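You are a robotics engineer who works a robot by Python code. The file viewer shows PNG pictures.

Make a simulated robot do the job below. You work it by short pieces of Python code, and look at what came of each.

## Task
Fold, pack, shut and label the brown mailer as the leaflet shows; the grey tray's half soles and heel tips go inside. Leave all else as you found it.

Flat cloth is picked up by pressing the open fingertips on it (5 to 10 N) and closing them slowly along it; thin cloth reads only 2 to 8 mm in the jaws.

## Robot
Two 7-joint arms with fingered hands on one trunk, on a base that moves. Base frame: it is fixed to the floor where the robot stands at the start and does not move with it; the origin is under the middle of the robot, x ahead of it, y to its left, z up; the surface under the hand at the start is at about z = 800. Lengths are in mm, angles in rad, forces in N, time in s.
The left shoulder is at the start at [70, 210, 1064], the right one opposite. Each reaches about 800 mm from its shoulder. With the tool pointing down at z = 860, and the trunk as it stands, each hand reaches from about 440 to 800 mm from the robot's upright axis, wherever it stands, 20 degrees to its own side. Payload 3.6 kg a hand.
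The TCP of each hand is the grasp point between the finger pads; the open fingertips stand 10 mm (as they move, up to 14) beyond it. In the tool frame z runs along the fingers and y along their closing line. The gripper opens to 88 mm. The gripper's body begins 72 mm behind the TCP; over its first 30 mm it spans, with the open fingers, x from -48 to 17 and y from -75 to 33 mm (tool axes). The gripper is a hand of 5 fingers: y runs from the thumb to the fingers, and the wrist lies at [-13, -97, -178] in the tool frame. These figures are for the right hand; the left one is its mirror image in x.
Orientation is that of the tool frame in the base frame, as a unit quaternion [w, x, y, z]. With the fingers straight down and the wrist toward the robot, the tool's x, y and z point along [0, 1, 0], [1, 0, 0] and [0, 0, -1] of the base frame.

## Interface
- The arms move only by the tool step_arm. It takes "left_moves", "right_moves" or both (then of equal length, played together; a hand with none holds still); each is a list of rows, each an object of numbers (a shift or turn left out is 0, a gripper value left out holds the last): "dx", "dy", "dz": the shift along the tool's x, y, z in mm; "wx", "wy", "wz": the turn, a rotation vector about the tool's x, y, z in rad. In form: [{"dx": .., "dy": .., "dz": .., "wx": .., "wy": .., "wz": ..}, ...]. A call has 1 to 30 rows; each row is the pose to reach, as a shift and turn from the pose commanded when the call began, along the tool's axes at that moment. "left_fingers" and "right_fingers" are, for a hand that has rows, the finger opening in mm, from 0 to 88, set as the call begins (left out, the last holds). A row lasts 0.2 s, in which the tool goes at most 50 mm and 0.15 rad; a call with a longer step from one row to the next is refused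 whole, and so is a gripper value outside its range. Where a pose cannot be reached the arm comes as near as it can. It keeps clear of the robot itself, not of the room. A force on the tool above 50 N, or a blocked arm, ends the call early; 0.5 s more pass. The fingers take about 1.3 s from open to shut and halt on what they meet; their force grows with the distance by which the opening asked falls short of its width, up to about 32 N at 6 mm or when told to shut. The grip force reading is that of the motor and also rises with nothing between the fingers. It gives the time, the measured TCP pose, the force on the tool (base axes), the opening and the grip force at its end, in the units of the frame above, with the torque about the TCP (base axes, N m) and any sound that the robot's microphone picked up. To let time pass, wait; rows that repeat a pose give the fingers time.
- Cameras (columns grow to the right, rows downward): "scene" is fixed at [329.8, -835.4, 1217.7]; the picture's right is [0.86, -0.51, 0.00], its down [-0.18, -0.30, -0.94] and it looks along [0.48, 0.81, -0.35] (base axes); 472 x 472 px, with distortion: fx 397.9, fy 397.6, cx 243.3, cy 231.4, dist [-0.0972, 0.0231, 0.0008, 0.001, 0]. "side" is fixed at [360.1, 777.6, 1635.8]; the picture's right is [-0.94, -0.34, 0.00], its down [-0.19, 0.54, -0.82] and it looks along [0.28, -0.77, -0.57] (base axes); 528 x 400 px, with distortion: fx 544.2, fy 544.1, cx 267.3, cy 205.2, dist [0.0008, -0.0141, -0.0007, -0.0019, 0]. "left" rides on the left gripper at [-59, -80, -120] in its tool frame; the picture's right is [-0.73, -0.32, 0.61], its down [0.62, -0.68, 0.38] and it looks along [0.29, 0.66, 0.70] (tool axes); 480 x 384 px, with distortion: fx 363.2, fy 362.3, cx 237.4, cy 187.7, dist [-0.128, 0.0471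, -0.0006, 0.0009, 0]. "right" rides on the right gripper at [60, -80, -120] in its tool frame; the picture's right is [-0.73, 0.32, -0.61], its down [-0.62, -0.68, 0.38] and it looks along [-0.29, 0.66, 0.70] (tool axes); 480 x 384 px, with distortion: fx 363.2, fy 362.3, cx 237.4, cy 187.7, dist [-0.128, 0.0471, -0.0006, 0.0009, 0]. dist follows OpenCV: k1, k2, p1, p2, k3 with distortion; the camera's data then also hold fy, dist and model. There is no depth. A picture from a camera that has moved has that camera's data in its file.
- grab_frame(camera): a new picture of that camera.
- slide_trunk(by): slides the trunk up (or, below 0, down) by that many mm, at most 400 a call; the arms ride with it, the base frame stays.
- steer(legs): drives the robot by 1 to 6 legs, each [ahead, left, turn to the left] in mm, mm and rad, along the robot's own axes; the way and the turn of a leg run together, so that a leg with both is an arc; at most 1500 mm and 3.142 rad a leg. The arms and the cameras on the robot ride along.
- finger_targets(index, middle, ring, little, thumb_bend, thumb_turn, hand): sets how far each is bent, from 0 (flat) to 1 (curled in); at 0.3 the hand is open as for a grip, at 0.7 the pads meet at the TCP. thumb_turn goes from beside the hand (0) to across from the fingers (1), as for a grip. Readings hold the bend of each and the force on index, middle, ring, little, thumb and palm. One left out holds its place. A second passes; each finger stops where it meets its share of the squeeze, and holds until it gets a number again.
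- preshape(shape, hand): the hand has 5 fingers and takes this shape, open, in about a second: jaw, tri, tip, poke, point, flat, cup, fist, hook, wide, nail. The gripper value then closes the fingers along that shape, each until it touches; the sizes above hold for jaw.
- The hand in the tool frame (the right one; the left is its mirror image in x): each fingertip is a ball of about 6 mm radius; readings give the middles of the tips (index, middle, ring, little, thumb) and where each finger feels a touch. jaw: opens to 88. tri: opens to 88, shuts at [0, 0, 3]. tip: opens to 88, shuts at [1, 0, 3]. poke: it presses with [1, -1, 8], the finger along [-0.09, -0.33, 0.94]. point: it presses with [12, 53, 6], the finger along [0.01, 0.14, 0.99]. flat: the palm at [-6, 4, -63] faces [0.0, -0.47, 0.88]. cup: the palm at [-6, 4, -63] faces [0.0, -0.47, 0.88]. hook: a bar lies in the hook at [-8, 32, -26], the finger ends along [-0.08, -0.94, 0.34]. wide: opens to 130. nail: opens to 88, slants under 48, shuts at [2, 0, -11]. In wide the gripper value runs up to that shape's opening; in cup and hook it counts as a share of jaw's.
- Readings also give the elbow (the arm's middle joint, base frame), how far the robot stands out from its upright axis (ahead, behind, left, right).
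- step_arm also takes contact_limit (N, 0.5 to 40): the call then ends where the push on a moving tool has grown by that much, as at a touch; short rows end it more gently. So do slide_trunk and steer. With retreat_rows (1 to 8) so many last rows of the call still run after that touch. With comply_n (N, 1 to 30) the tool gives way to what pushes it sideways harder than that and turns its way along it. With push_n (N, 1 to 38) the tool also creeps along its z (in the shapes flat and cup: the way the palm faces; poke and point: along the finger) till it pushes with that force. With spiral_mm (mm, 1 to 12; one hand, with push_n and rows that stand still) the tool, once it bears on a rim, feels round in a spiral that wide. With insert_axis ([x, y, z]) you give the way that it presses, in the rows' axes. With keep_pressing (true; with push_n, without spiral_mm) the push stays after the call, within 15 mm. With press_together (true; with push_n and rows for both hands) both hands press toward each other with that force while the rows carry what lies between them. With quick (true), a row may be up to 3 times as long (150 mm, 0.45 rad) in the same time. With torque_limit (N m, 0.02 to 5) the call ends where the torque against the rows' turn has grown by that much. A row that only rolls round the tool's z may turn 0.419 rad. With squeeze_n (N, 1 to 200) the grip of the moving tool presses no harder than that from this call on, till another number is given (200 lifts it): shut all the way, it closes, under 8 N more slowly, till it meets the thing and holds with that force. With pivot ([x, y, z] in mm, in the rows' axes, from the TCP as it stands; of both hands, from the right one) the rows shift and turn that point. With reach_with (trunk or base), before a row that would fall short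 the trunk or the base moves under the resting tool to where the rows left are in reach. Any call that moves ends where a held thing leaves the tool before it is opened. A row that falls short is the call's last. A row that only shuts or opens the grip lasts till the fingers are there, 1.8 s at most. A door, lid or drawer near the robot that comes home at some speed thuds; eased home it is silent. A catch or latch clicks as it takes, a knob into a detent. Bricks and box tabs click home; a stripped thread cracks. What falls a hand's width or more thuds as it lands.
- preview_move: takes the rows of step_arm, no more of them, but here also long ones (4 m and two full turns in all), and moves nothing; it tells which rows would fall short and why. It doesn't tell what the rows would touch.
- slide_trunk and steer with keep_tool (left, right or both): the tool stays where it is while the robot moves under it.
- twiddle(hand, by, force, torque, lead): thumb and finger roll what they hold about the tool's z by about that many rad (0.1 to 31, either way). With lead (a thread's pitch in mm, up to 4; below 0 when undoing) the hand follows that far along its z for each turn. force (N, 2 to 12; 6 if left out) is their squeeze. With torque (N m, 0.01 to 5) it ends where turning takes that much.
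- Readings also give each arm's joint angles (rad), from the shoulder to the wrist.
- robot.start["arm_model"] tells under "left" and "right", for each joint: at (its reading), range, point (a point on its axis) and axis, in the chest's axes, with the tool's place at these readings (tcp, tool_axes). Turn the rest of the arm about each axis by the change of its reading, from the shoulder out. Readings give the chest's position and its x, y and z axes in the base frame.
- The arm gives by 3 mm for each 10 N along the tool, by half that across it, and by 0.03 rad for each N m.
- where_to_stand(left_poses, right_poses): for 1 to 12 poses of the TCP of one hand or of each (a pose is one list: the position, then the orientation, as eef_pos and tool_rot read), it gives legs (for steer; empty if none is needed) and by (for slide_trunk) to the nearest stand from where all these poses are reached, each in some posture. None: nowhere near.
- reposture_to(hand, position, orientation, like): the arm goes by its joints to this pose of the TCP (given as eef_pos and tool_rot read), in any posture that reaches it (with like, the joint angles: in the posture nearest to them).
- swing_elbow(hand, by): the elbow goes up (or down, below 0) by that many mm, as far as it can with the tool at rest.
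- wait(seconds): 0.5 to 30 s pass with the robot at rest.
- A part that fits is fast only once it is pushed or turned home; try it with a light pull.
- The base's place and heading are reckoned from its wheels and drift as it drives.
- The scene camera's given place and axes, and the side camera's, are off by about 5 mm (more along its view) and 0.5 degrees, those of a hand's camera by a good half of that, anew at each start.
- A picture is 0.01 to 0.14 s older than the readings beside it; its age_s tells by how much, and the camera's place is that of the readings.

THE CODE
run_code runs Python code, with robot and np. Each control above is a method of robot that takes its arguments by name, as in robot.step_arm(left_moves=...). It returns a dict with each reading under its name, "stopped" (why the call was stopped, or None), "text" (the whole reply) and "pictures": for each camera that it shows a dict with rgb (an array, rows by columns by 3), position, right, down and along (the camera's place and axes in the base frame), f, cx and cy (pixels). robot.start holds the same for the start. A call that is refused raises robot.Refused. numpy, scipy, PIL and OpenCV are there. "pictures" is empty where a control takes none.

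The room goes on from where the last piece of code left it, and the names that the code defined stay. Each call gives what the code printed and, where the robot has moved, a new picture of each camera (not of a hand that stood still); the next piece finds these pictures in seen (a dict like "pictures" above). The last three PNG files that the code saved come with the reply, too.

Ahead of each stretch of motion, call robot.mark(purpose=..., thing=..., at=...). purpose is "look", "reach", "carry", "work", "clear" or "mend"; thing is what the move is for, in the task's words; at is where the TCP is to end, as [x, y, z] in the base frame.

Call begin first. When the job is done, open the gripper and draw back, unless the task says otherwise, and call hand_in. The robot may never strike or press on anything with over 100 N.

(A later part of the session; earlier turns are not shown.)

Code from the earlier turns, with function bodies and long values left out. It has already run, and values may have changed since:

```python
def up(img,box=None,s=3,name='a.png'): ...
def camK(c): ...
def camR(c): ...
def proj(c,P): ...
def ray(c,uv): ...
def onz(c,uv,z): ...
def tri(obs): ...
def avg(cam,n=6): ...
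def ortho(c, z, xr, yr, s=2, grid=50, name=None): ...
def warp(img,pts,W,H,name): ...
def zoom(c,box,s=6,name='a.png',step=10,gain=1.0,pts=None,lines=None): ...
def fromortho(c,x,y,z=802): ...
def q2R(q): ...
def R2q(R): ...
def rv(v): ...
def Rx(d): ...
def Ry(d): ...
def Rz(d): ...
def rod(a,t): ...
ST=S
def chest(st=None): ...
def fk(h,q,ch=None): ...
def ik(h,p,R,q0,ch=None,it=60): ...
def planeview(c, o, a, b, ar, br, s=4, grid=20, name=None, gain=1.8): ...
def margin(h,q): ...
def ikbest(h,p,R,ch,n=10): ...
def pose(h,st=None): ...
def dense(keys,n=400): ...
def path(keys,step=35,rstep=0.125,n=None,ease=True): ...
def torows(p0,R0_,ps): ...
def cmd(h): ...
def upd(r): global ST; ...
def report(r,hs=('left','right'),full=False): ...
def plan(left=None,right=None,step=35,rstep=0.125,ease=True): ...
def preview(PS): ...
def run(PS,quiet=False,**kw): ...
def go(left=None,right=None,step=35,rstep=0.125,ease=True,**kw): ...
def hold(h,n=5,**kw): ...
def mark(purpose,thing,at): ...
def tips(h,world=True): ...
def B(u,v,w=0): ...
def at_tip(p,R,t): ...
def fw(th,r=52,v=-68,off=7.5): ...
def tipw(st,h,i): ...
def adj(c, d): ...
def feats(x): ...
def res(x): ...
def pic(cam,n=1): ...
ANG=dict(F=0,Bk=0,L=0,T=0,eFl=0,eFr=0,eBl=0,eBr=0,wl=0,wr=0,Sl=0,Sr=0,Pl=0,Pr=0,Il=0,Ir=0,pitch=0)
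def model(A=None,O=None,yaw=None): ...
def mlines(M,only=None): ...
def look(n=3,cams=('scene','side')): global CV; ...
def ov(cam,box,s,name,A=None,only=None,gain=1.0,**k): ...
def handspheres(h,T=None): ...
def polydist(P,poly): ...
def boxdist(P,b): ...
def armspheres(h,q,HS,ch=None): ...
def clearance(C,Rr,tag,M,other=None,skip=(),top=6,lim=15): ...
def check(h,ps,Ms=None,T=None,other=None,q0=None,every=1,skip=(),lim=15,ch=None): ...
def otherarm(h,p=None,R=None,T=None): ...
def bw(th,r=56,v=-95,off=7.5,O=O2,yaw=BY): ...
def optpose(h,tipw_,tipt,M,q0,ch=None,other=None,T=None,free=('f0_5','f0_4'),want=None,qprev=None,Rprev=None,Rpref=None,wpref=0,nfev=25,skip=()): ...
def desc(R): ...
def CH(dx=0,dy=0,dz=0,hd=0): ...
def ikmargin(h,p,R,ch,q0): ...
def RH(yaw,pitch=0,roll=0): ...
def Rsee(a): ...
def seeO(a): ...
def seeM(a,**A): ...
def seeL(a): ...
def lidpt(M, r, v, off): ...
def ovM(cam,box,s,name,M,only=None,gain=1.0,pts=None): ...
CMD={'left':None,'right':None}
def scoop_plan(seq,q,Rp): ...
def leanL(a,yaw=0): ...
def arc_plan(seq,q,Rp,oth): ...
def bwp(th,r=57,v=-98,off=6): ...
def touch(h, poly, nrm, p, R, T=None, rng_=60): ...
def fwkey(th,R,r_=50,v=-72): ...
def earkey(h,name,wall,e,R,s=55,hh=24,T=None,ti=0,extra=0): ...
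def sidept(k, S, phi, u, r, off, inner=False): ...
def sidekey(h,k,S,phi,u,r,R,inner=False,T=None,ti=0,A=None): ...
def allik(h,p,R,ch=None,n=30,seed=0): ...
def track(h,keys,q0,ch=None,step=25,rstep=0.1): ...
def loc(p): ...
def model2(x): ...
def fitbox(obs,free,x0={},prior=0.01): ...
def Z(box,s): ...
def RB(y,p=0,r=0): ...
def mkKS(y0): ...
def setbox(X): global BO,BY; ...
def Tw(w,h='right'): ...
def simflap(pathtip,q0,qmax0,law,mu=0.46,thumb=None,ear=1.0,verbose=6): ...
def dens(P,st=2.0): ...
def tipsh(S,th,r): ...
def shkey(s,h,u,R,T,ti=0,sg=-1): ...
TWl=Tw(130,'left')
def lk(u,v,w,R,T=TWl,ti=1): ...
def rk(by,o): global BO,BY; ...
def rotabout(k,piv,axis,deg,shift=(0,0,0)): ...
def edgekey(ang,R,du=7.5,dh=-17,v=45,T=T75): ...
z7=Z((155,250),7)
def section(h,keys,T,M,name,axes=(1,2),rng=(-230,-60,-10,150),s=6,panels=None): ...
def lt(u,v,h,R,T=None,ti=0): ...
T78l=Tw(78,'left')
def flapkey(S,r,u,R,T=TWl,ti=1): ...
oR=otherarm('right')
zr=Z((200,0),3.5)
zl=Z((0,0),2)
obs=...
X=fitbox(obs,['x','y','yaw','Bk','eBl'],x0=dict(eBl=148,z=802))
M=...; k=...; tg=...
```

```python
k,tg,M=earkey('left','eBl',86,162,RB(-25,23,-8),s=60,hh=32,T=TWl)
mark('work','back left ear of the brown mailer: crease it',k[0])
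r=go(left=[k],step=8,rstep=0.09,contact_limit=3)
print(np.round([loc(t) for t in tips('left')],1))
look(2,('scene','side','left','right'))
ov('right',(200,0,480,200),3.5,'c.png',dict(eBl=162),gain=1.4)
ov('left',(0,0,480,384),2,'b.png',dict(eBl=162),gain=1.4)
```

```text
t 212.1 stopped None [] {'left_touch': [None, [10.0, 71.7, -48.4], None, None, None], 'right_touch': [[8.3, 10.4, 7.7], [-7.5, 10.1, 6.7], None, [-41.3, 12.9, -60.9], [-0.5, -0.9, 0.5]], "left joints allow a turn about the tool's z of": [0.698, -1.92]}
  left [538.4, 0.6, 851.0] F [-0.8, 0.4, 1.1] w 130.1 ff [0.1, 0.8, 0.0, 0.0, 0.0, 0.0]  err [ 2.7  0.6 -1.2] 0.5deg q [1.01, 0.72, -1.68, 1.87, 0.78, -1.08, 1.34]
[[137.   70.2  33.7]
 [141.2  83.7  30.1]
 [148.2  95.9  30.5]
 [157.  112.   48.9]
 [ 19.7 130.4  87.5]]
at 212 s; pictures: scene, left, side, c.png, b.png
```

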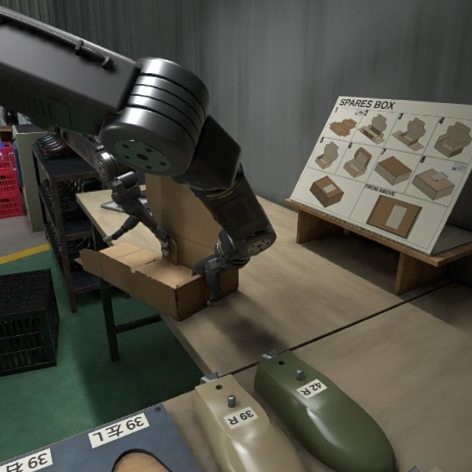

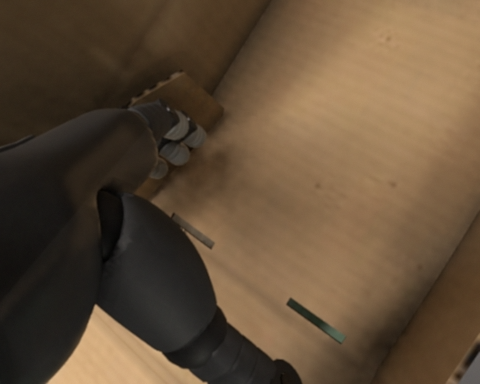

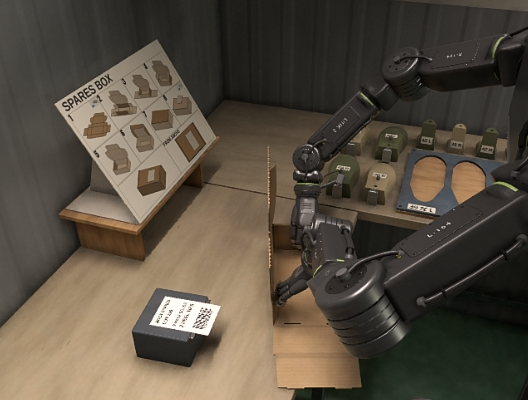

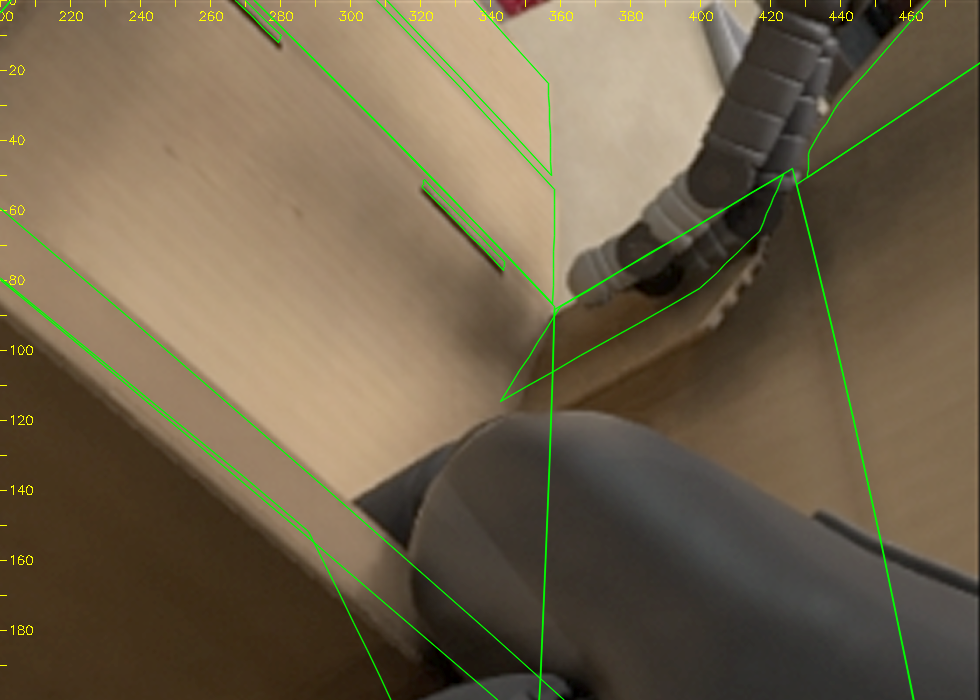

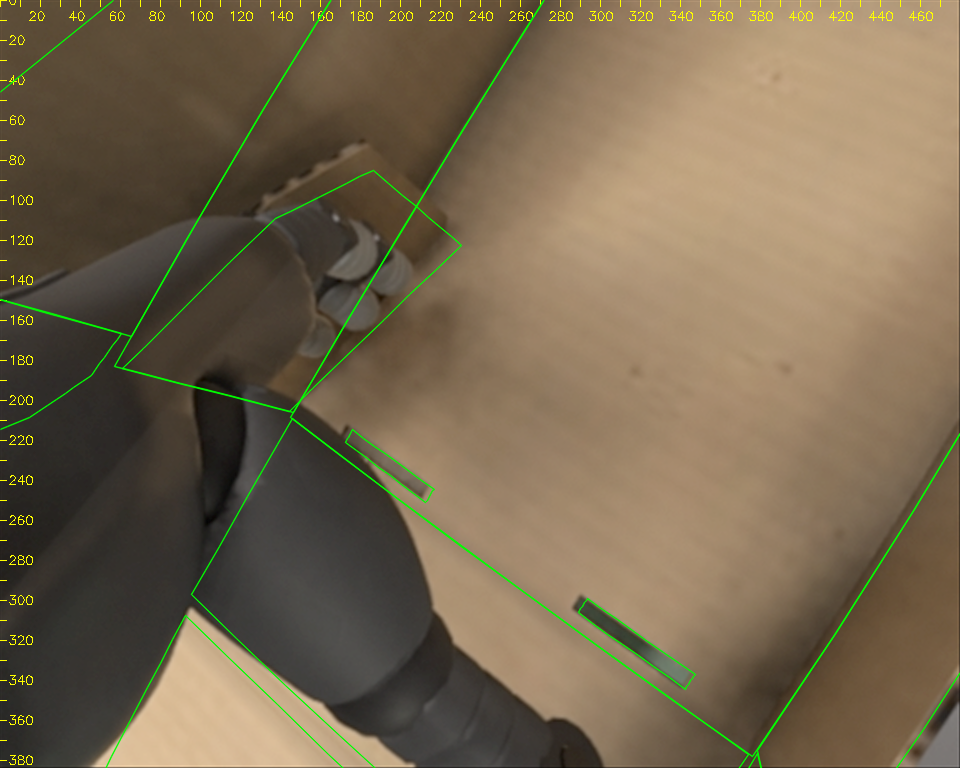

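```python
KBk=[]
for e,y,p_ in ((142,-42,20),(115,-54,16),(82,-60,8)):
    k,tg,M=earkey('left','eBl',86,e,RB(y,p_),s=58,hh=32,T=TWl); KBk.append(k); print('B',e,tg,np.round(loc(k[0]+k[1]@TWl[0])),np.round(loc(k[0]+k[1]@TWl[4])))
KT=[lt(5,262,38,RB(-60,-10),ti=4),lt(-24,222,34,RB(-60,-24),ti=4)]
KF=[];MF=[]
for e,y,p_ in ((-10,-60,-30),(25,-62,-30),(60,-66,-30),(95,-72,-30),(125,-78,-30),(145,-82,-30),(162,-85,-30)):
    k,tg,M=earkey('left','eFl',86,e,RB(y,p_),s=60,hh=34,T=TWl,ti=4); M.update({n:model(dict(eBl=95))[n] for n in ['eBl']}); KF.append(k); MF.append(M); print('F',e,tg,np.round(loc(k[0]+k[1]@TWl[4])),np.round(loc(k[0]+k[1]@TWl[0])))
P0=path([cmd('left')]+KBk,20,0.1)
P1=path(KBk[-1:]+KT+KF[:1],30,0.125)
q=check('left',P1,model(dict(eBl=95)),TWl,oR,lim=25)
q=check('left',KF,MF,TWl,oR,lim=25,q0=q)
preview({'left':P0+P1+path(KF,20,0.1)})
```

```text
B 142 f1_4 [120.  86.  35.] [ 25. 178.  83.]
B 115 f1_4 [110. 107.  36.] [ 34. 219.  75.]
B 82 f0_5 [110. 139.  36.] [ 44. 263.  56.]
F -10 f4_3 [-22. 181.  33.] [ 34.  72. 103.]
F 25 f4_3 [ 15. 181.  35.] [ 68.  71. 106.]
F 60 f4_3 [ 46. 160.  37.] [ 91.  46. 108.]
F 95 f4_5 [ 58. 126.  38.] [ 91.   8. 109.]
F 125 f4_5 [51. 95. 38.] [ 71. -25. 108.]
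F 145 f4_3 [38. 79. 37.] [ 50. -43. 107.]
F 162 f4_3 [24. 69. 36.] [ 29. -53. 106.]
0 [499.  96. 836.] ik 0/0 m0.48 j4 [(16.3, 'eBl', 'f0_5')]
1 [485.  90. 838.] ik 0/0 m0.43 j4 [(18.6, 'eBl', 'f0_5')]
2 [475.  81. 840.] ik 0/0 m0.41 j4 [(23.4, 'eBl', 'f1_5')]
3 [465.  63. 846.] ik 0/0 m0.40 j4 []
4 [459.  37. 853.] ik 0/0 m0.40 j4 [(22.2, 'eFl', 'f4_3')]
5 [466.  10. 858.] ik 0/0 m0.43 j4 [(10.4, 'eFl', 'f4_4')]
6 [473.  -3. 859.] ik 0/0 m0.45 j4 [(7.7, 'eFl', 'f4_3')]
0 [473.  -3. 859.] ik 0/0 m0.45 j4 [(0.6, 'eFl', 'f4_3')]
1 [506.   9. 862.] ik 0/0 m0.51 j4 [(0.7, 'eFl', 'f4_3')]
2 [539.  -4. 864.] ik 0/0 m0.60 j4 [(0.7, 'eFl', 'f4_3')]
3 [557. -37. 865.] ik 0/0 m0.68 j4 [(0.6, 'eFl', 'f4_5')]
4 [555. -72. 864.] ik 0/0 m0.73 j4 [(0.5, 'eFl', 'f4_5')]
5 [545. -94. 864.] ik 0/0 m0.74 j4 [(0.6, 'eFl', 'f4_3')]
6 [ 532. -110.  863.] ik 0/0 m0.73 j4 [(0.5, 'eFl', 'f4_3'), (17.7, 'F', 'f4_3')]
27 rows; every row is in reach
left fingertips at the last pose, as now bent (base frame): [[553.0, -162.0, 908.0], [566.0, -156.0, 908.0], [579.0, -150.0, 910.0], [587.0, -130.0, 923.0], [505.0, -48.0, 838.0]]
at 212 s; pictures: scene, side
```

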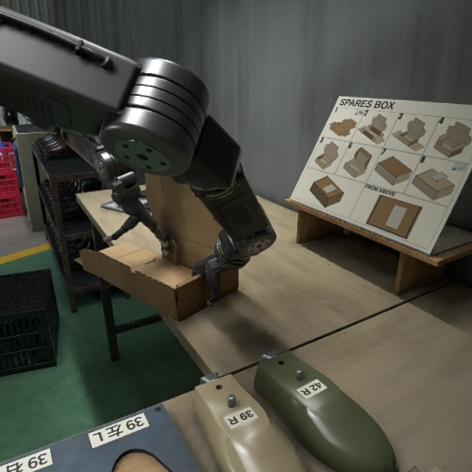

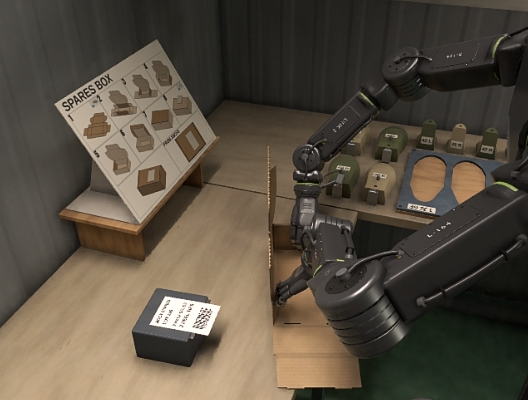

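```python
mark('reach','front left ear of the brown mailer',KF[0][0])
Pa=path([cmd('left')]+KBk+KT+KF[:1],24,0.115)
r=run({'left':Pa})
look(3,('scene','side','left','right'))
ov('right',(200,0,480,200),3.5,'c.png',dict(eBl=95),gain=1.4)
ov('left',(0,0,480,384),2,'b.png',dict(eBl=95),gain=1.4)
ov('side',(230,230,420,400),4.5,'a.png',dict(eBl=95),gain=1.2)
```

```text
t 215.5 stopped None [] {'left_touch': [None, None, None, None, [6.5, -42.5, -31.4]], 'right_touch': [[7.8, 11.4, 6.7], [-6.8, 10.6, 7.5], None, [-40.5, 12.9, -61.0], [0.8, -1.7, 0.5]], "left joints allow a turn about the tool's z of": [4.189, -2.094]}
  left [475.5, -4.5, 859.8] F [-0.4, 0.3, 0.8] w 130.1 ff [0.0, 0.1, 0.1, 0.1, 0.4, 0.0]  err [ 2.5 -1.5  0.4] 0.8deg q [0.22, 1.0, -1.33, 2.08, -1.01, -0.51, 1.69]
at 216 s; pictures: scene, left, side, c.png, b.png, a.png
```

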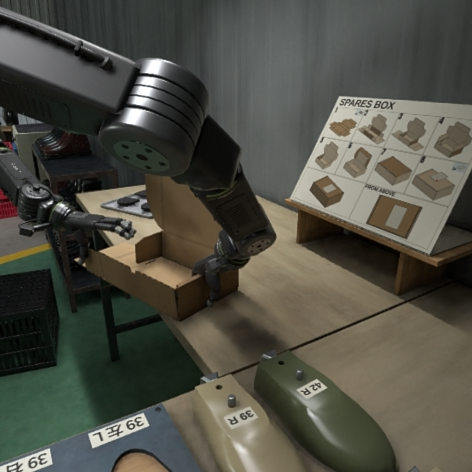

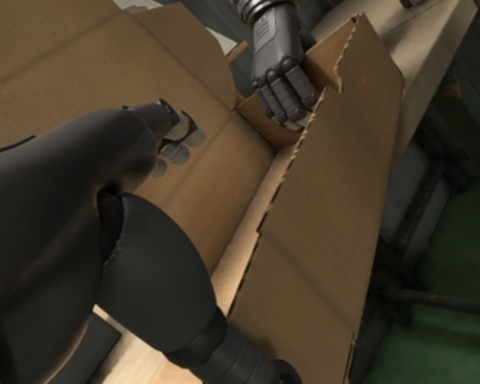

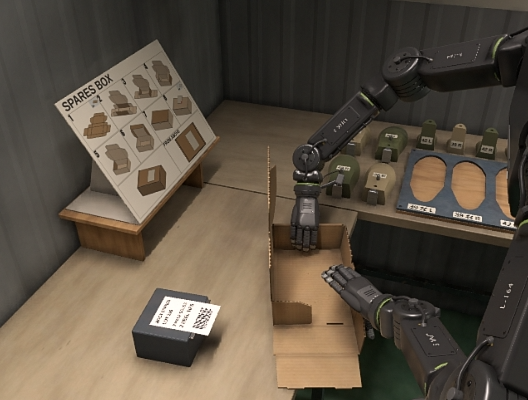

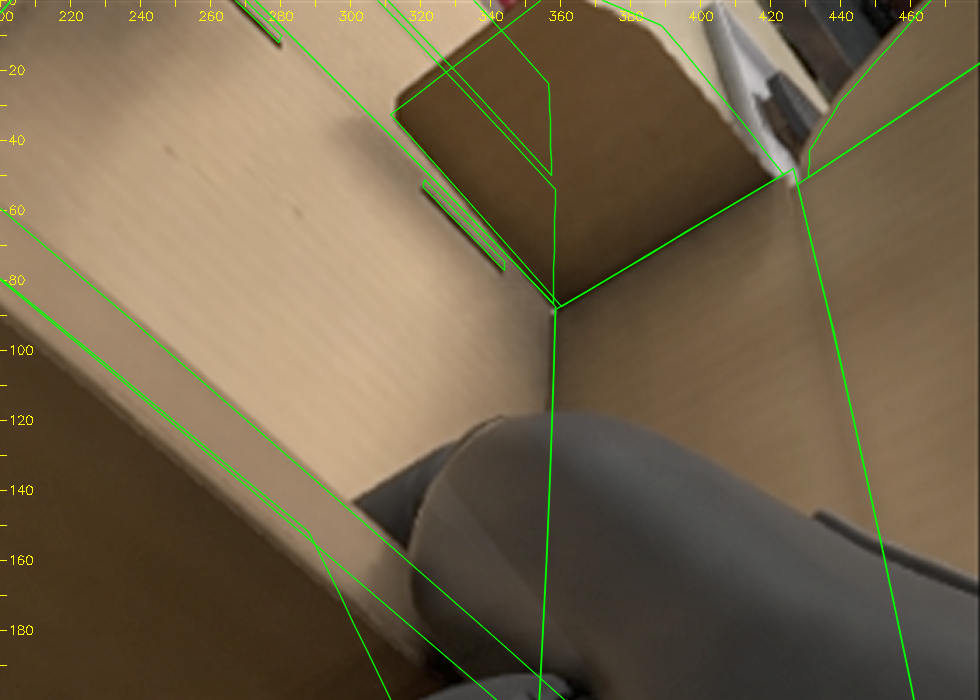

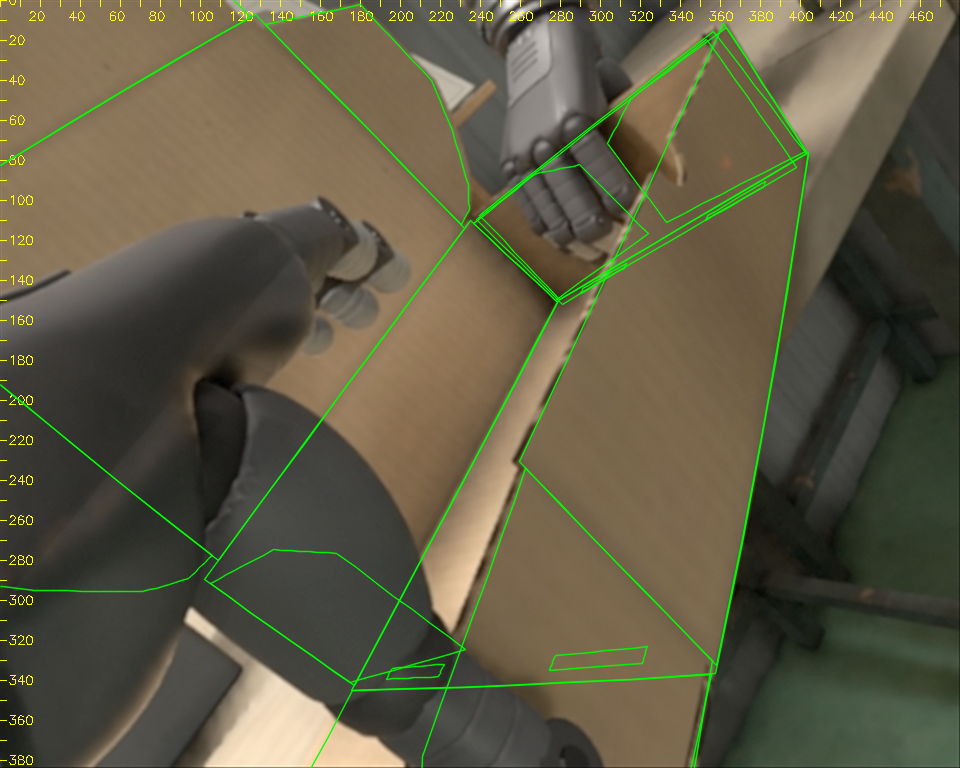

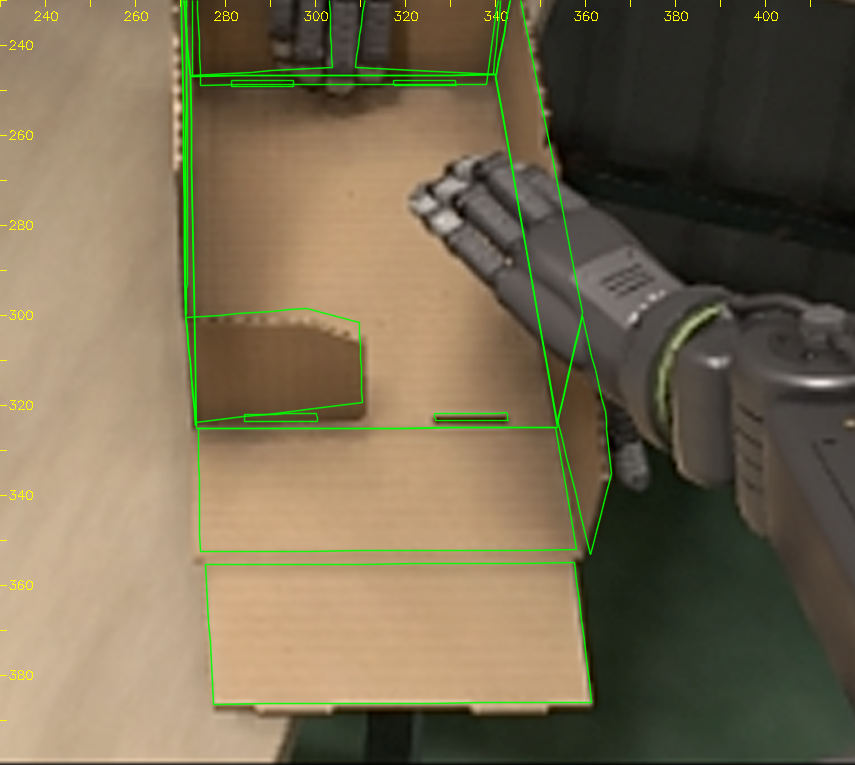

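```python
ANG['eBl']=91
mark('work','front left ear of the brown mailer: fold it in',KF[-1][0])
r=run({'left':path([cmd('left')]+KF[1:6],18,0.1)})
r=go(left=[KF[6]],step=7,contact_limit=3)
print(np.round([loc(t) for t in tips('left')],1))
look(3,('scene','side','left','right'))
ov('right',(100,0,380,200),3.5,'c.png',dict(eFl=165),gain=1.4)
ov('left',(0,0,480,384),2,'b.png',dict(eFl=165),gain=1.4)
ov('side',(260,230,420,400),5,'a.png',dict(eFl=165),gain=1.2)
```

```text
t 218.3 stopped None [] {'left_touch': [None, None, None, None, [-5.8, -52.0, -20.5]], 'right_touch': [[7.7, 11.2, 6.6], [-6.6, 11.8, 7.1], None, [-41.2, 12.7, -60.5], [0.1, -1.8, 0.9]], "left joints allow a turn about the tool's z of": [4.712, -2.094]}
  left [547.5, -94.8, 863.2] F [0.2, 0.0, -0.4] w 130.0 ff [0.0, 0.1, 0.0, 0.0, 0.5, 0.1]  err [ 2.7 -0.6 -0.4] 0.2deg q [0.69, 0.75, -1.56, 1.78, -0.72, -0.12, 1.54]
t 219.8 stopped None [] {'left_touch': [None, None, None, None, [-6.7, -54.5, -21.8]], 'right_touch': [[8.4, 10.9, 7.5], [-7.2, 11.2, 7.0], None, [-41.5, 12.9, -61.3], [0.1, -2.6, 0.9]], "left joints allow a turn about the tool's z of": [4.712, -2.094]}
  left [533.2, -110.8, 862.7] F [-0.5, 0.8, -0.2] w 130.1 ff [0.0, 0.0, 0.1, 0.0, 0.5, 0.1]  err [ 1.7 -0.9  0.1] 0.4deg q [0.7, 0.72, -1.59, 1.79, -0.72, -0.11, 1.52]
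[[ 30.7 -53.9 106.7]
 [ 45.6 -53.8 104.3]
 [ 58.5 -52.2 108.1]
 [ 72.9 -35.6 122.2]
 [ 23.5  67.8  35.5]]
at 220 s; pictures: scene, left, side, c.png, b.png, a.png
```

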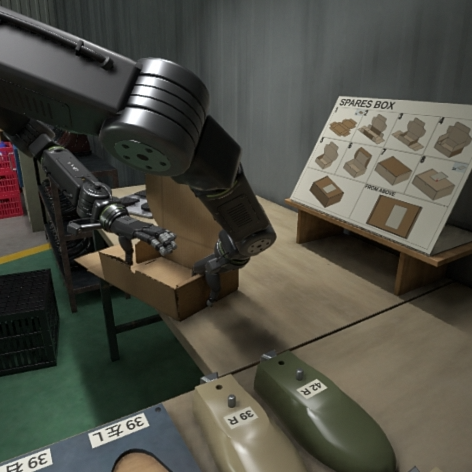

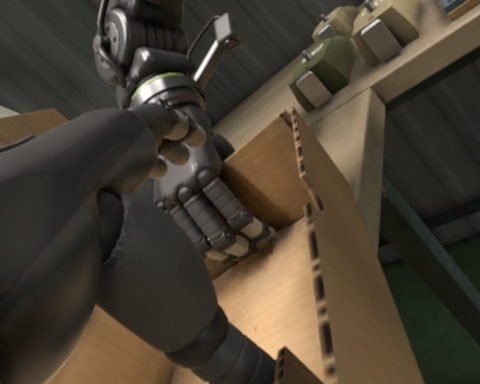

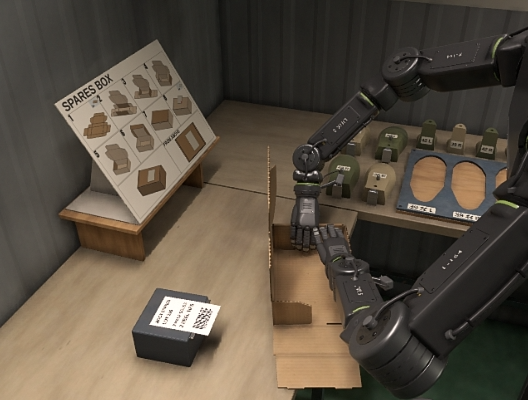

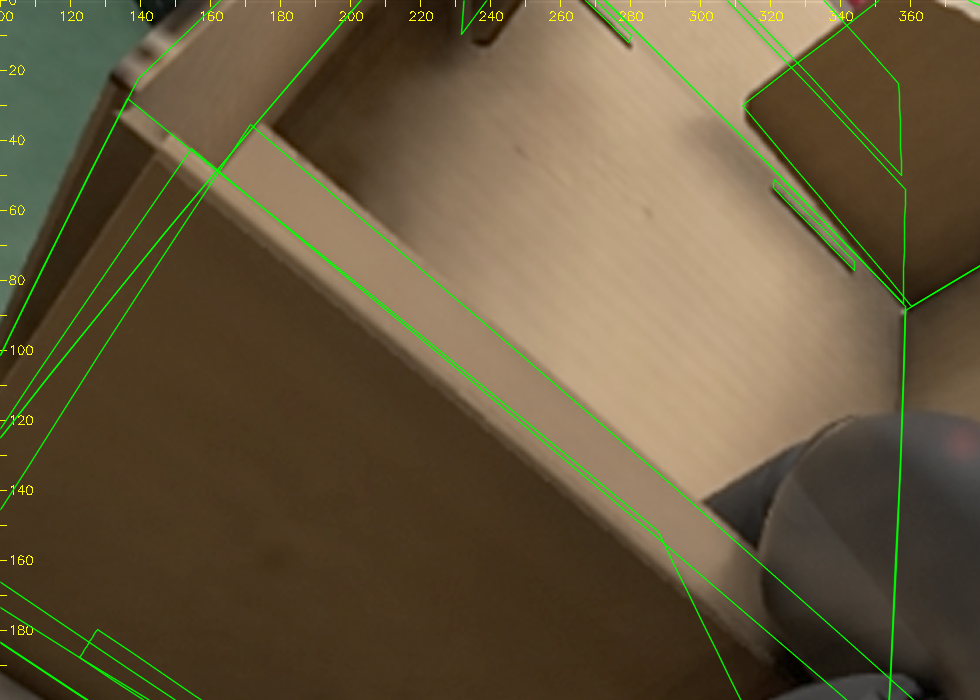

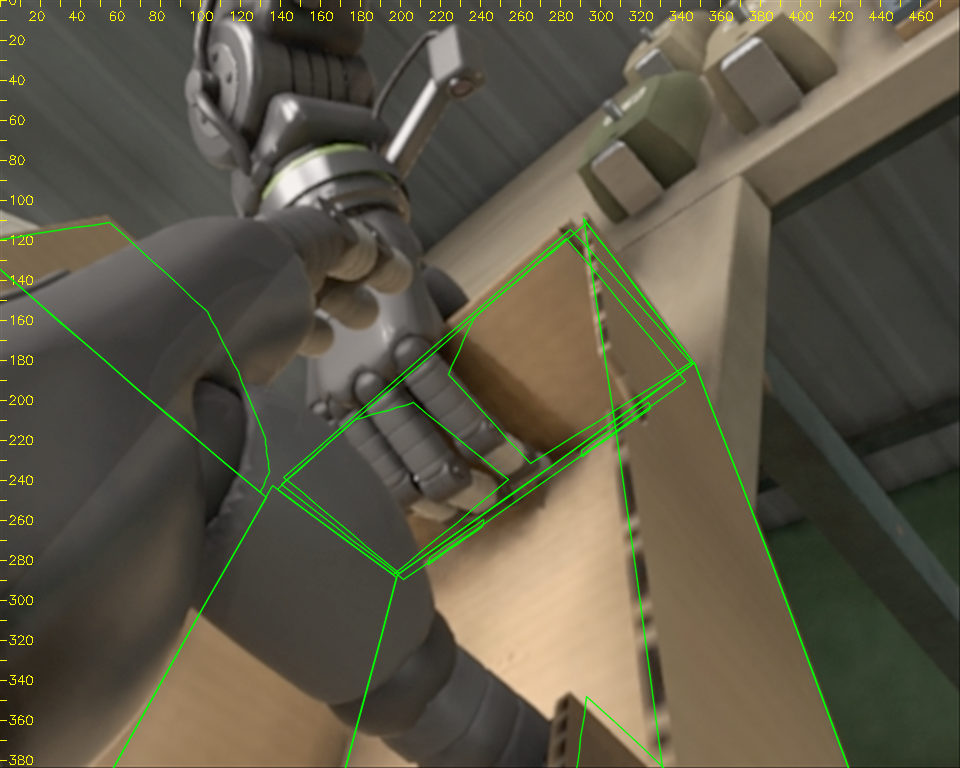

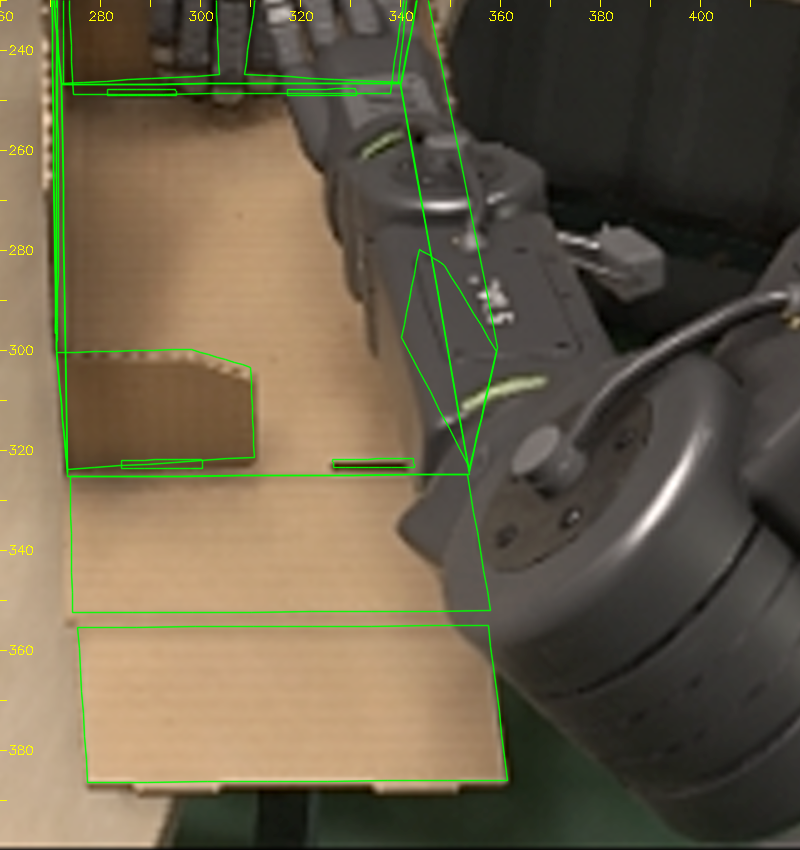

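```python
KC=[]
for e,y,p_ in ((168,-86,-30),(148,-82,-30),(122,-78,-30),(98,-76,-30),(80,-76,-30)):
    k,tg,M=earkey('left','eFl',86,e,RB(y,p_),s=60,hh=34,T=TWl,ti=4); KC.append(k); print('F',e,tg,np.round(loc(k[0]+k[1]@TWl[4])),np.round(loc(k[0]+k[1]@TWl[0])))
check('left',KC[:1],model(dict(eFl=168)),TWl,oR,lim=25)
ANG['eFl']=90
qL=np.array(ST['left_joint angles'])
for pit,yw in ((-35,-90),(-30,-90),(-25,-90),(-30,-84)):
    R_=RB(yw,pit)
    KU=[lt(75,150,105,RB(-82,-30),T78l),lt(66,235,78,RB(-86,-30),T78l),lt(60,286,25,R_,T78l),lt(60,286,-16,R_,T78l),lt(60,262,-20,R_,T78l)]
    KS=[shkey(*tipsh(*p),u,RB(yw,pp),T78l,sg=1) for p,u,pp in (((0,0,59),60,pit),((20,6,58),62,pit),((45,12,55),64,-31),((70,18,51),66,-30),((90,24,49),68,-30))]
    o=track('left',[cmd('left')]+KC+KU+KS,qL,step=50,rstep=0.2); print(pit,yw,[round(float(w),2) for _,w in o][4:],[int(margin('left',q).argmin()+1) for q,_ in o][4:])
    preview({'left':path([cmd('left')]+KC+KU+KS,45,0.14)})
```

```text
F 168 f4_3 [18. 67. 35.] [ 22. -56. 106.]
F 148 f4_3 [36. 77. 37.] [ 48. -45. 107.]
F 122 f4_5 [52. 98. 38.] [ 73. -23. 108.]
F 98 f4_5 [ 58. 123.  38.] [ 83.   3. 109.]
F 80 f4_5 [ 55. 141.  38.] [ 80.  21. 109.]
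0 [ 526. -115.  862.] ik 0/0 m0.73 j4 [(0.6, 'eFl', 'f4_3'), (12.2, 'F', 'f4_3')]
-35 -90 [0.68, 0.63, 0.72, 0.36, 0.28, 0.35, 0.38, 0.45, 0.64, 0.64, 0.63] [4, 4, 6, 6, 6, 6, 6, 6, 6, 4, 4]
17 rows; every row is in reach
left fingertips at the last pose, as now bent (base frame): [[537.0, -8.0, 953.0], [551.0, -5.0, 952.0], [564.0, 1.0, 955.0], [574.0, 20.0, 968.0], [499.0, 108.0, 883.0]]
-30 -90 [0.68, 0.63, 0.72, 0.47, 0.39, 0.45, 0.48, 0.54, 0.67, 0.64, 0.63] [4, 4, 6, 6, 6, 6, 6, 6, 6, 4, 4]
17 rows; every row is in reach
left fingertips at the last pose, as now bent (base frame): [[537.0, -8.0, 953.0], [551.0, -5.0, 952.0], [564.0, 1.0, 955.0], [574.0, 20.0, 968.0], [499.0, 108.0, 883.0]]
-25 -90 [0.68, 0.63, 0.72, 0.58, 0.51, 0.56, 0.59, 0.64, 0.7, 0.64, 0.63] [4, 4, 6, 6, 6, 6, 6, 6, 6, 4, 4]
17 rows; every row is in reach
left fingertips at the last pose, as now bent (base frame): [[537.0, -8.0, 953.0], [551.0, -5.0, 952.0], [564.0, 1.0, 955.0], [574.0, 20.0, 968.0], [499.0, 108.0, 883.0]]
-30 -84 [0.68, 0.63, 0.72, 0.57, 0.49, 0.55, 0.58, 0.64, 0.72, 0.58, 0.56] [4, 4, 6, 6, 6, 6, 6, 6, 4, 4, 4]
17 rows; every row is in reach
left fingertips at the last pose, as now bent (base frame): [[539.0, -7.0, 953.0], [552.0, -3.0, 952.0], [565.0, 4.0, 955.0], [572.0, 24.0, 968.0], [488.0, 104.0, 883.0]]
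at 220 s; pictures: scene, side
```

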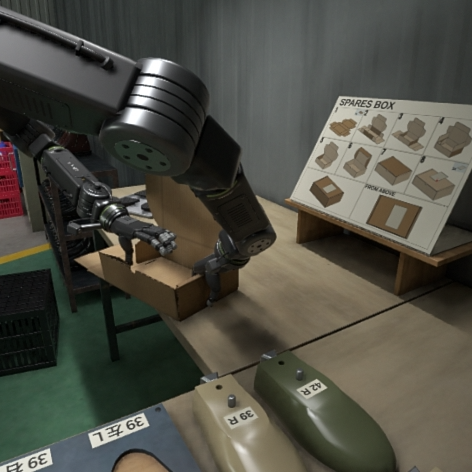

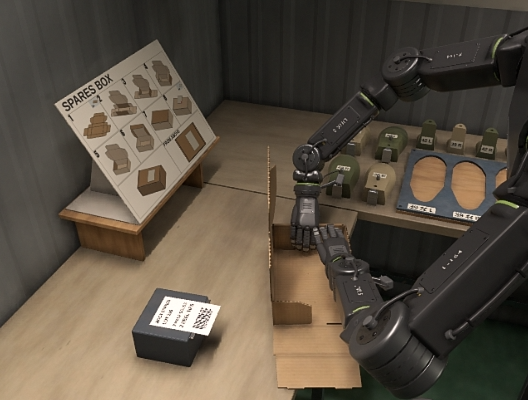

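```python
mark('work','front left ear of the brown mailer: crease it and let it back',KC[-1][0])
P=[KC[0],KC[0]]+path(KC,17,0.1)
r=run({'left':P})
look(3,('scene','side','left','right'))
ov('right',(200,0,480,200),3.5,'c.png',gain=1.4)
ov('scene',(60,200,260,330),5,'b.png',gain=1.4)
ov('left',(0,0,480,384),2,'a.png',gain=1.4)
```

```text
t 222.4 stopped None [] {'right_touch': [[8.2, 10.7, 7.6], [-7.0, 10.8, 7.8], None, [-40.5, 13.3, -61.1], [-0.1, -1.6, 1.1]], "left joints allow a turn about the tool's z of": [4.538, -1.745]}
  left [548.1, -25.4, 866.1] F [-0.4, 0.2, 0.7] w 130.1 ff [0.0, 0.0, 0.1, 0.0, 0.1, 0.1]  err [2.8 0.6 1.3] 0.4deg q [0.48, 0.91, -1.32, 1.85, -0.76, -0.05, 1.52]
at 222 s; pictures: scene, left, side, c.png, b.png, a.png
```

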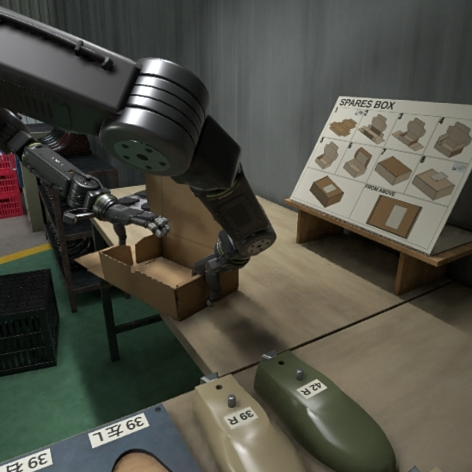

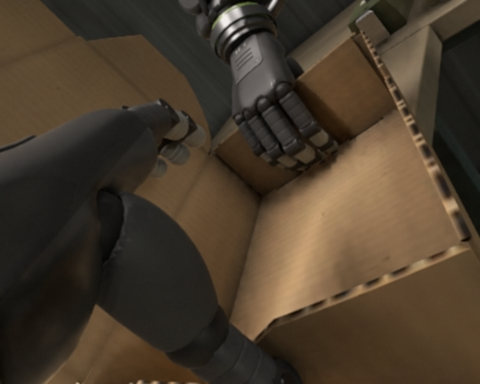

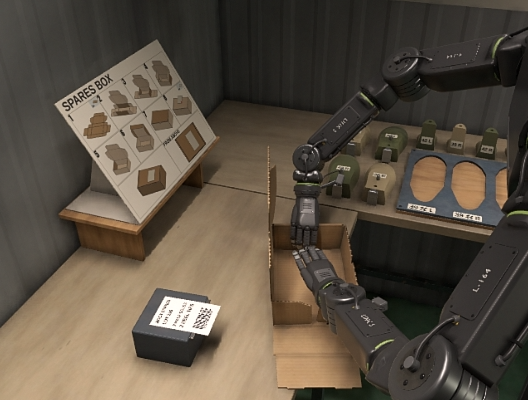

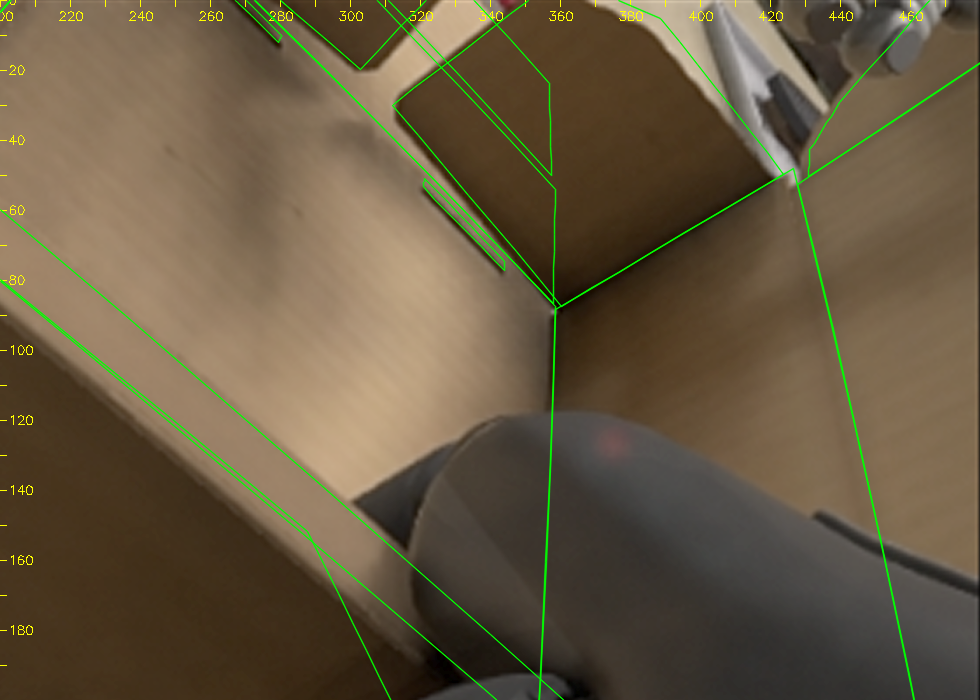

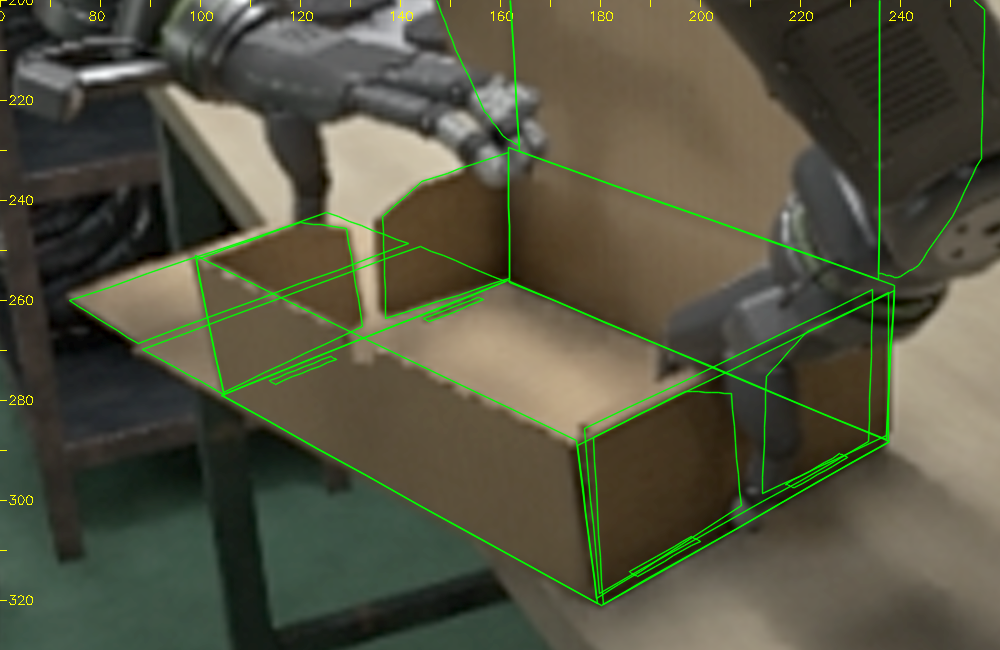

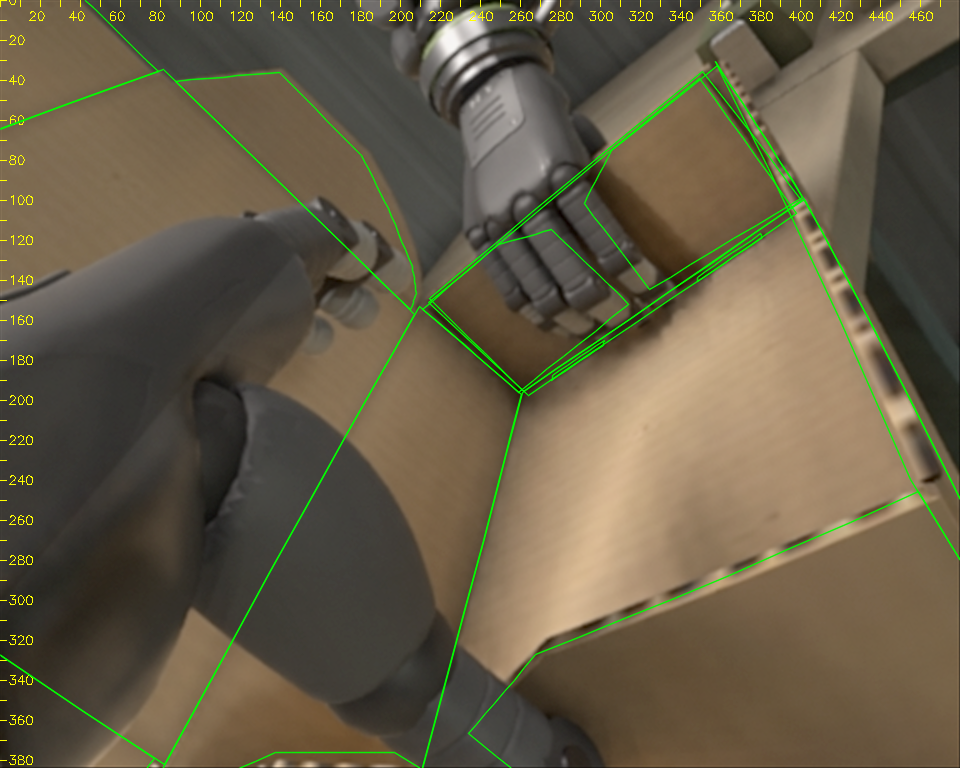

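```python
ANG.update(eFl=91,eBl=91)
Rf=RB(-90,-37)
KU=[lt(72,190,108,RB(-82,-31),T78l),lt(63,262,75,RB(-87,-34),T78l),lt(60,288,24,Rf,T78l)]
CMD['right']=None
pr,Rr0=pose('right'); lp=loc(pr)
T30=Tw(30)
KP=[(B(lp[0],lp[1]+3,45),Rr0),(B(lp[0]+1,lp[1]+8,88),RB(86,-1)),(B(77,-85,98),RB(87,0)),(B(78,-54,72),RB(88,0)),(B(78,-50,25),RB(88,0)),(B(78,-50,4),RB(88,0))]
PS=plan(left=KU,right=KP,step=28)
check('right',PS['right'],model(),T30,None,lim=10)
check('left',PS['left'],model(),TWl,None,lim=12)
preview(PS)
```

```text
0 [ 618. -214.  821.] ik 0/0 m0.51 j3 [(3.6, 'Ir', 'f3_1'), (7.8, 'Sr', 'palm'), (8.4, 'eBr', 'palm'), (8.9, 'base', 'f0_5')]
1 [ 618. -213.  842.] ik 0/0 m0.49 j3 [(6.1, 'Ir', 'f2_5')]
2 [ 617. -211.  863.] ik 0/0 m0.48 j3 [(7.9, 'Ir', 'f2_5')]
3 [ 617. -209.  883.] ik 0/0 m0.46 j3 []
4 [ 614. -197.  897.] ik 0/0 m0.44 j3 []
5 [ 607. -178.  901.] ik 0/0 m0.43 j3 []
6 [ 601. -160.  894.] ik 0/0 m0.42 j3 []
7 [ 597. -147.  879.] ik 0/0 m0.42 j3 []
8 [ 595. -143.  859.] ik 0/0 m0.43 j3 []
9 [ 595. -142.  838.] ik 0/0 m0.44 j3 []
10 [ 595. -142.  817.] ik 0/0 m0.46 j3 [(4.4, 'base', 'f0_5'), (8.4, 'table', 'f0_5')]
11 [ 595. -142.  807.] ik 0/0 m0.47 j3 [(-5.9, 'base', 'f0_5'), (-1.9, 'table', 'f0_5')]
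0 [542. -14. 870.] ik 0/0 m0.65 j4 []
1 [533.  10. 879.] ik 0/0 m0.62 j4 []
2 [525.  35. 885.] ik 0/0 m0.60 j4 []
3 [516.  60. 888.] ik 0/0 m0.60 j4 []
4 [506.  85. 890.] ik 0/0 m0.62 j4 []
5 [496. 110. 890.] ik 0/0 m0.64 j4 []
6 [485. 135. 887.] ik 0/0 m0.70 j4 []
7 [475. 157. 877.] ik 0/0 m0.72 j6 []
8 [466. 177. 861.] ik 0/0 m0.59 j6 []
9 [459. 193. 840.] ik 0/0 m0.46 j6 []
10 [455. 203. 815.] ik 0/0 m0.33 j6 []
11 [454. 206. 802.] ik 0/0 m0.27 j6 []
12 rows; every row is in reach
left fingertips at the last pose, as now bent (base frame): [[467.0, 159.0, 855.0], [481.0, 162.0, 854.0], [494.0, 168.0, 857.0], [503.0, 188.0, 869.0], [433.0, 266.0, 770.0]]
right fingertips at the last pose, as now bent (base frame): [[585.0, -134.0, 796.0], [598.0, -128.0, 796.0], [611.0, -123.0, 798.0], [621.0, -116.0, 808.0], [596.0, -150.0, 797.0]]
at 222 s; pictures: scene, side
```

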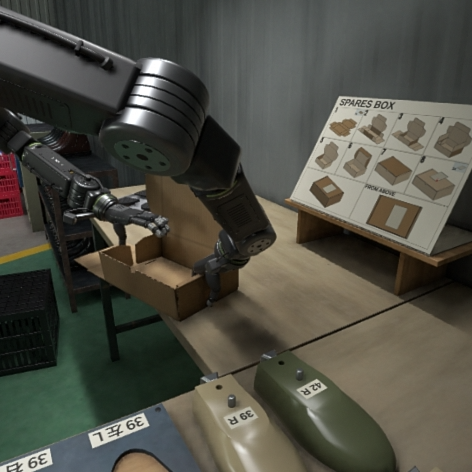

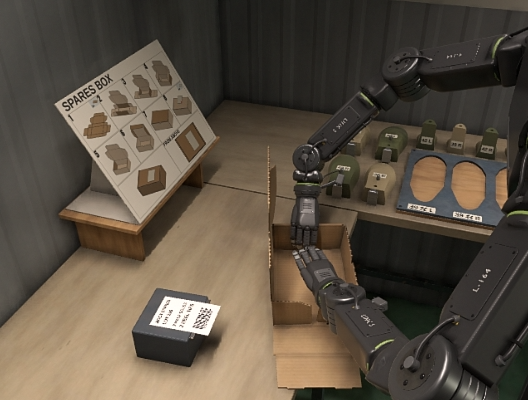

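```python
KP=[(B(lp[0],lp[1]+1,50),Rr0),(B(lp[0]+1,lp[1]+5,95),RB(86,-1)),(B(77,-85,105),RB(87,0)),(B(78,-54,78),RB(88,0)),(B(78,-50,21),RB(88,0))]
PS=plan(left=KU,right=KP,step=28)
mark('reach','left side flap of the brown mailer (right hand goes to hold the box floor)',KU[-1][0])
r=run(PS,right_fingers=24); CMD['right']=None
print(loc(pose('right')[0]))
mark('work','brown mailer floor: hold it down',B(78,-50,8))
r=hold('right',4,push_n=18,keep_pressing=True)
print(loc(pose('right')[0]))
look(3,('scene','side','left','right'))
ov('right',(0,0,480,384),2,'c.png',gain=1.4)
ov('side',(240,200,400,400),4.5,'a.png',gain=1.3)
ov('left',(0,0,480,384),2,'b.png',gain=1.4)
```

```text
t 226.1 stopped None [] {"left joints allow a turn about the tool's z of": [3.665, -4.189], "right joints allow a turn about the tool's z of": [0.698, -1.047]}
  left [456.1, 206.4, 803.1] F [-0.2, 0.4, -0.8] w 130.1 ff [0.1, 0.0, 0.0, 0.0, 0.1, 0.1]  err [2.4 0.8 1. ] 0.1deg q [-0.17, 0.93, -0.46, 1.22, -0.55, 1.15, 0.87]
  right [593.5, -144.1, 814.9] F [-0.4, 0.2, -0.9] w 24.1 ff [0.0, 0.0, 0.0, 0.0, 0.0, 0.1]  err [-1.4 -2.3 -9.1] 0.3deg q [1.26, 0.36, -2.12, 1.2, -0.74, 0.66, 1.53]
!! far from aim right
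[ 75.9 -51.7  11.9]
t 227.2 stopped None [] {'left_mean force': [-0.09, 0.14, 0.18], 'right_mean force': [0.02, -0.67, 14.99], 'right_still pressing with': 18, 'right_touch': [[8.5, 16.9, 9.8], [-7.7, 14.7, 11.0], None, None, [3.0, -22.0, 9.6]], "right joints allow a turn about the tool's z of": [0.698, -1.047]}
  right [593.3, -142.9, 812.2] F [-1.4, 0.0, 21.3] w 24.5 ff [11.1, 2.3, 0.1, 0.0, 7.5, 0.0]  q [1.24, 0.35, -2.11, 1.17, -0.74, 0.67, 1.52]
[ 76.1 -50.5   9.2]
at 227 s; pictures: scene, right, left, side, c.png, a.png, b.png
```

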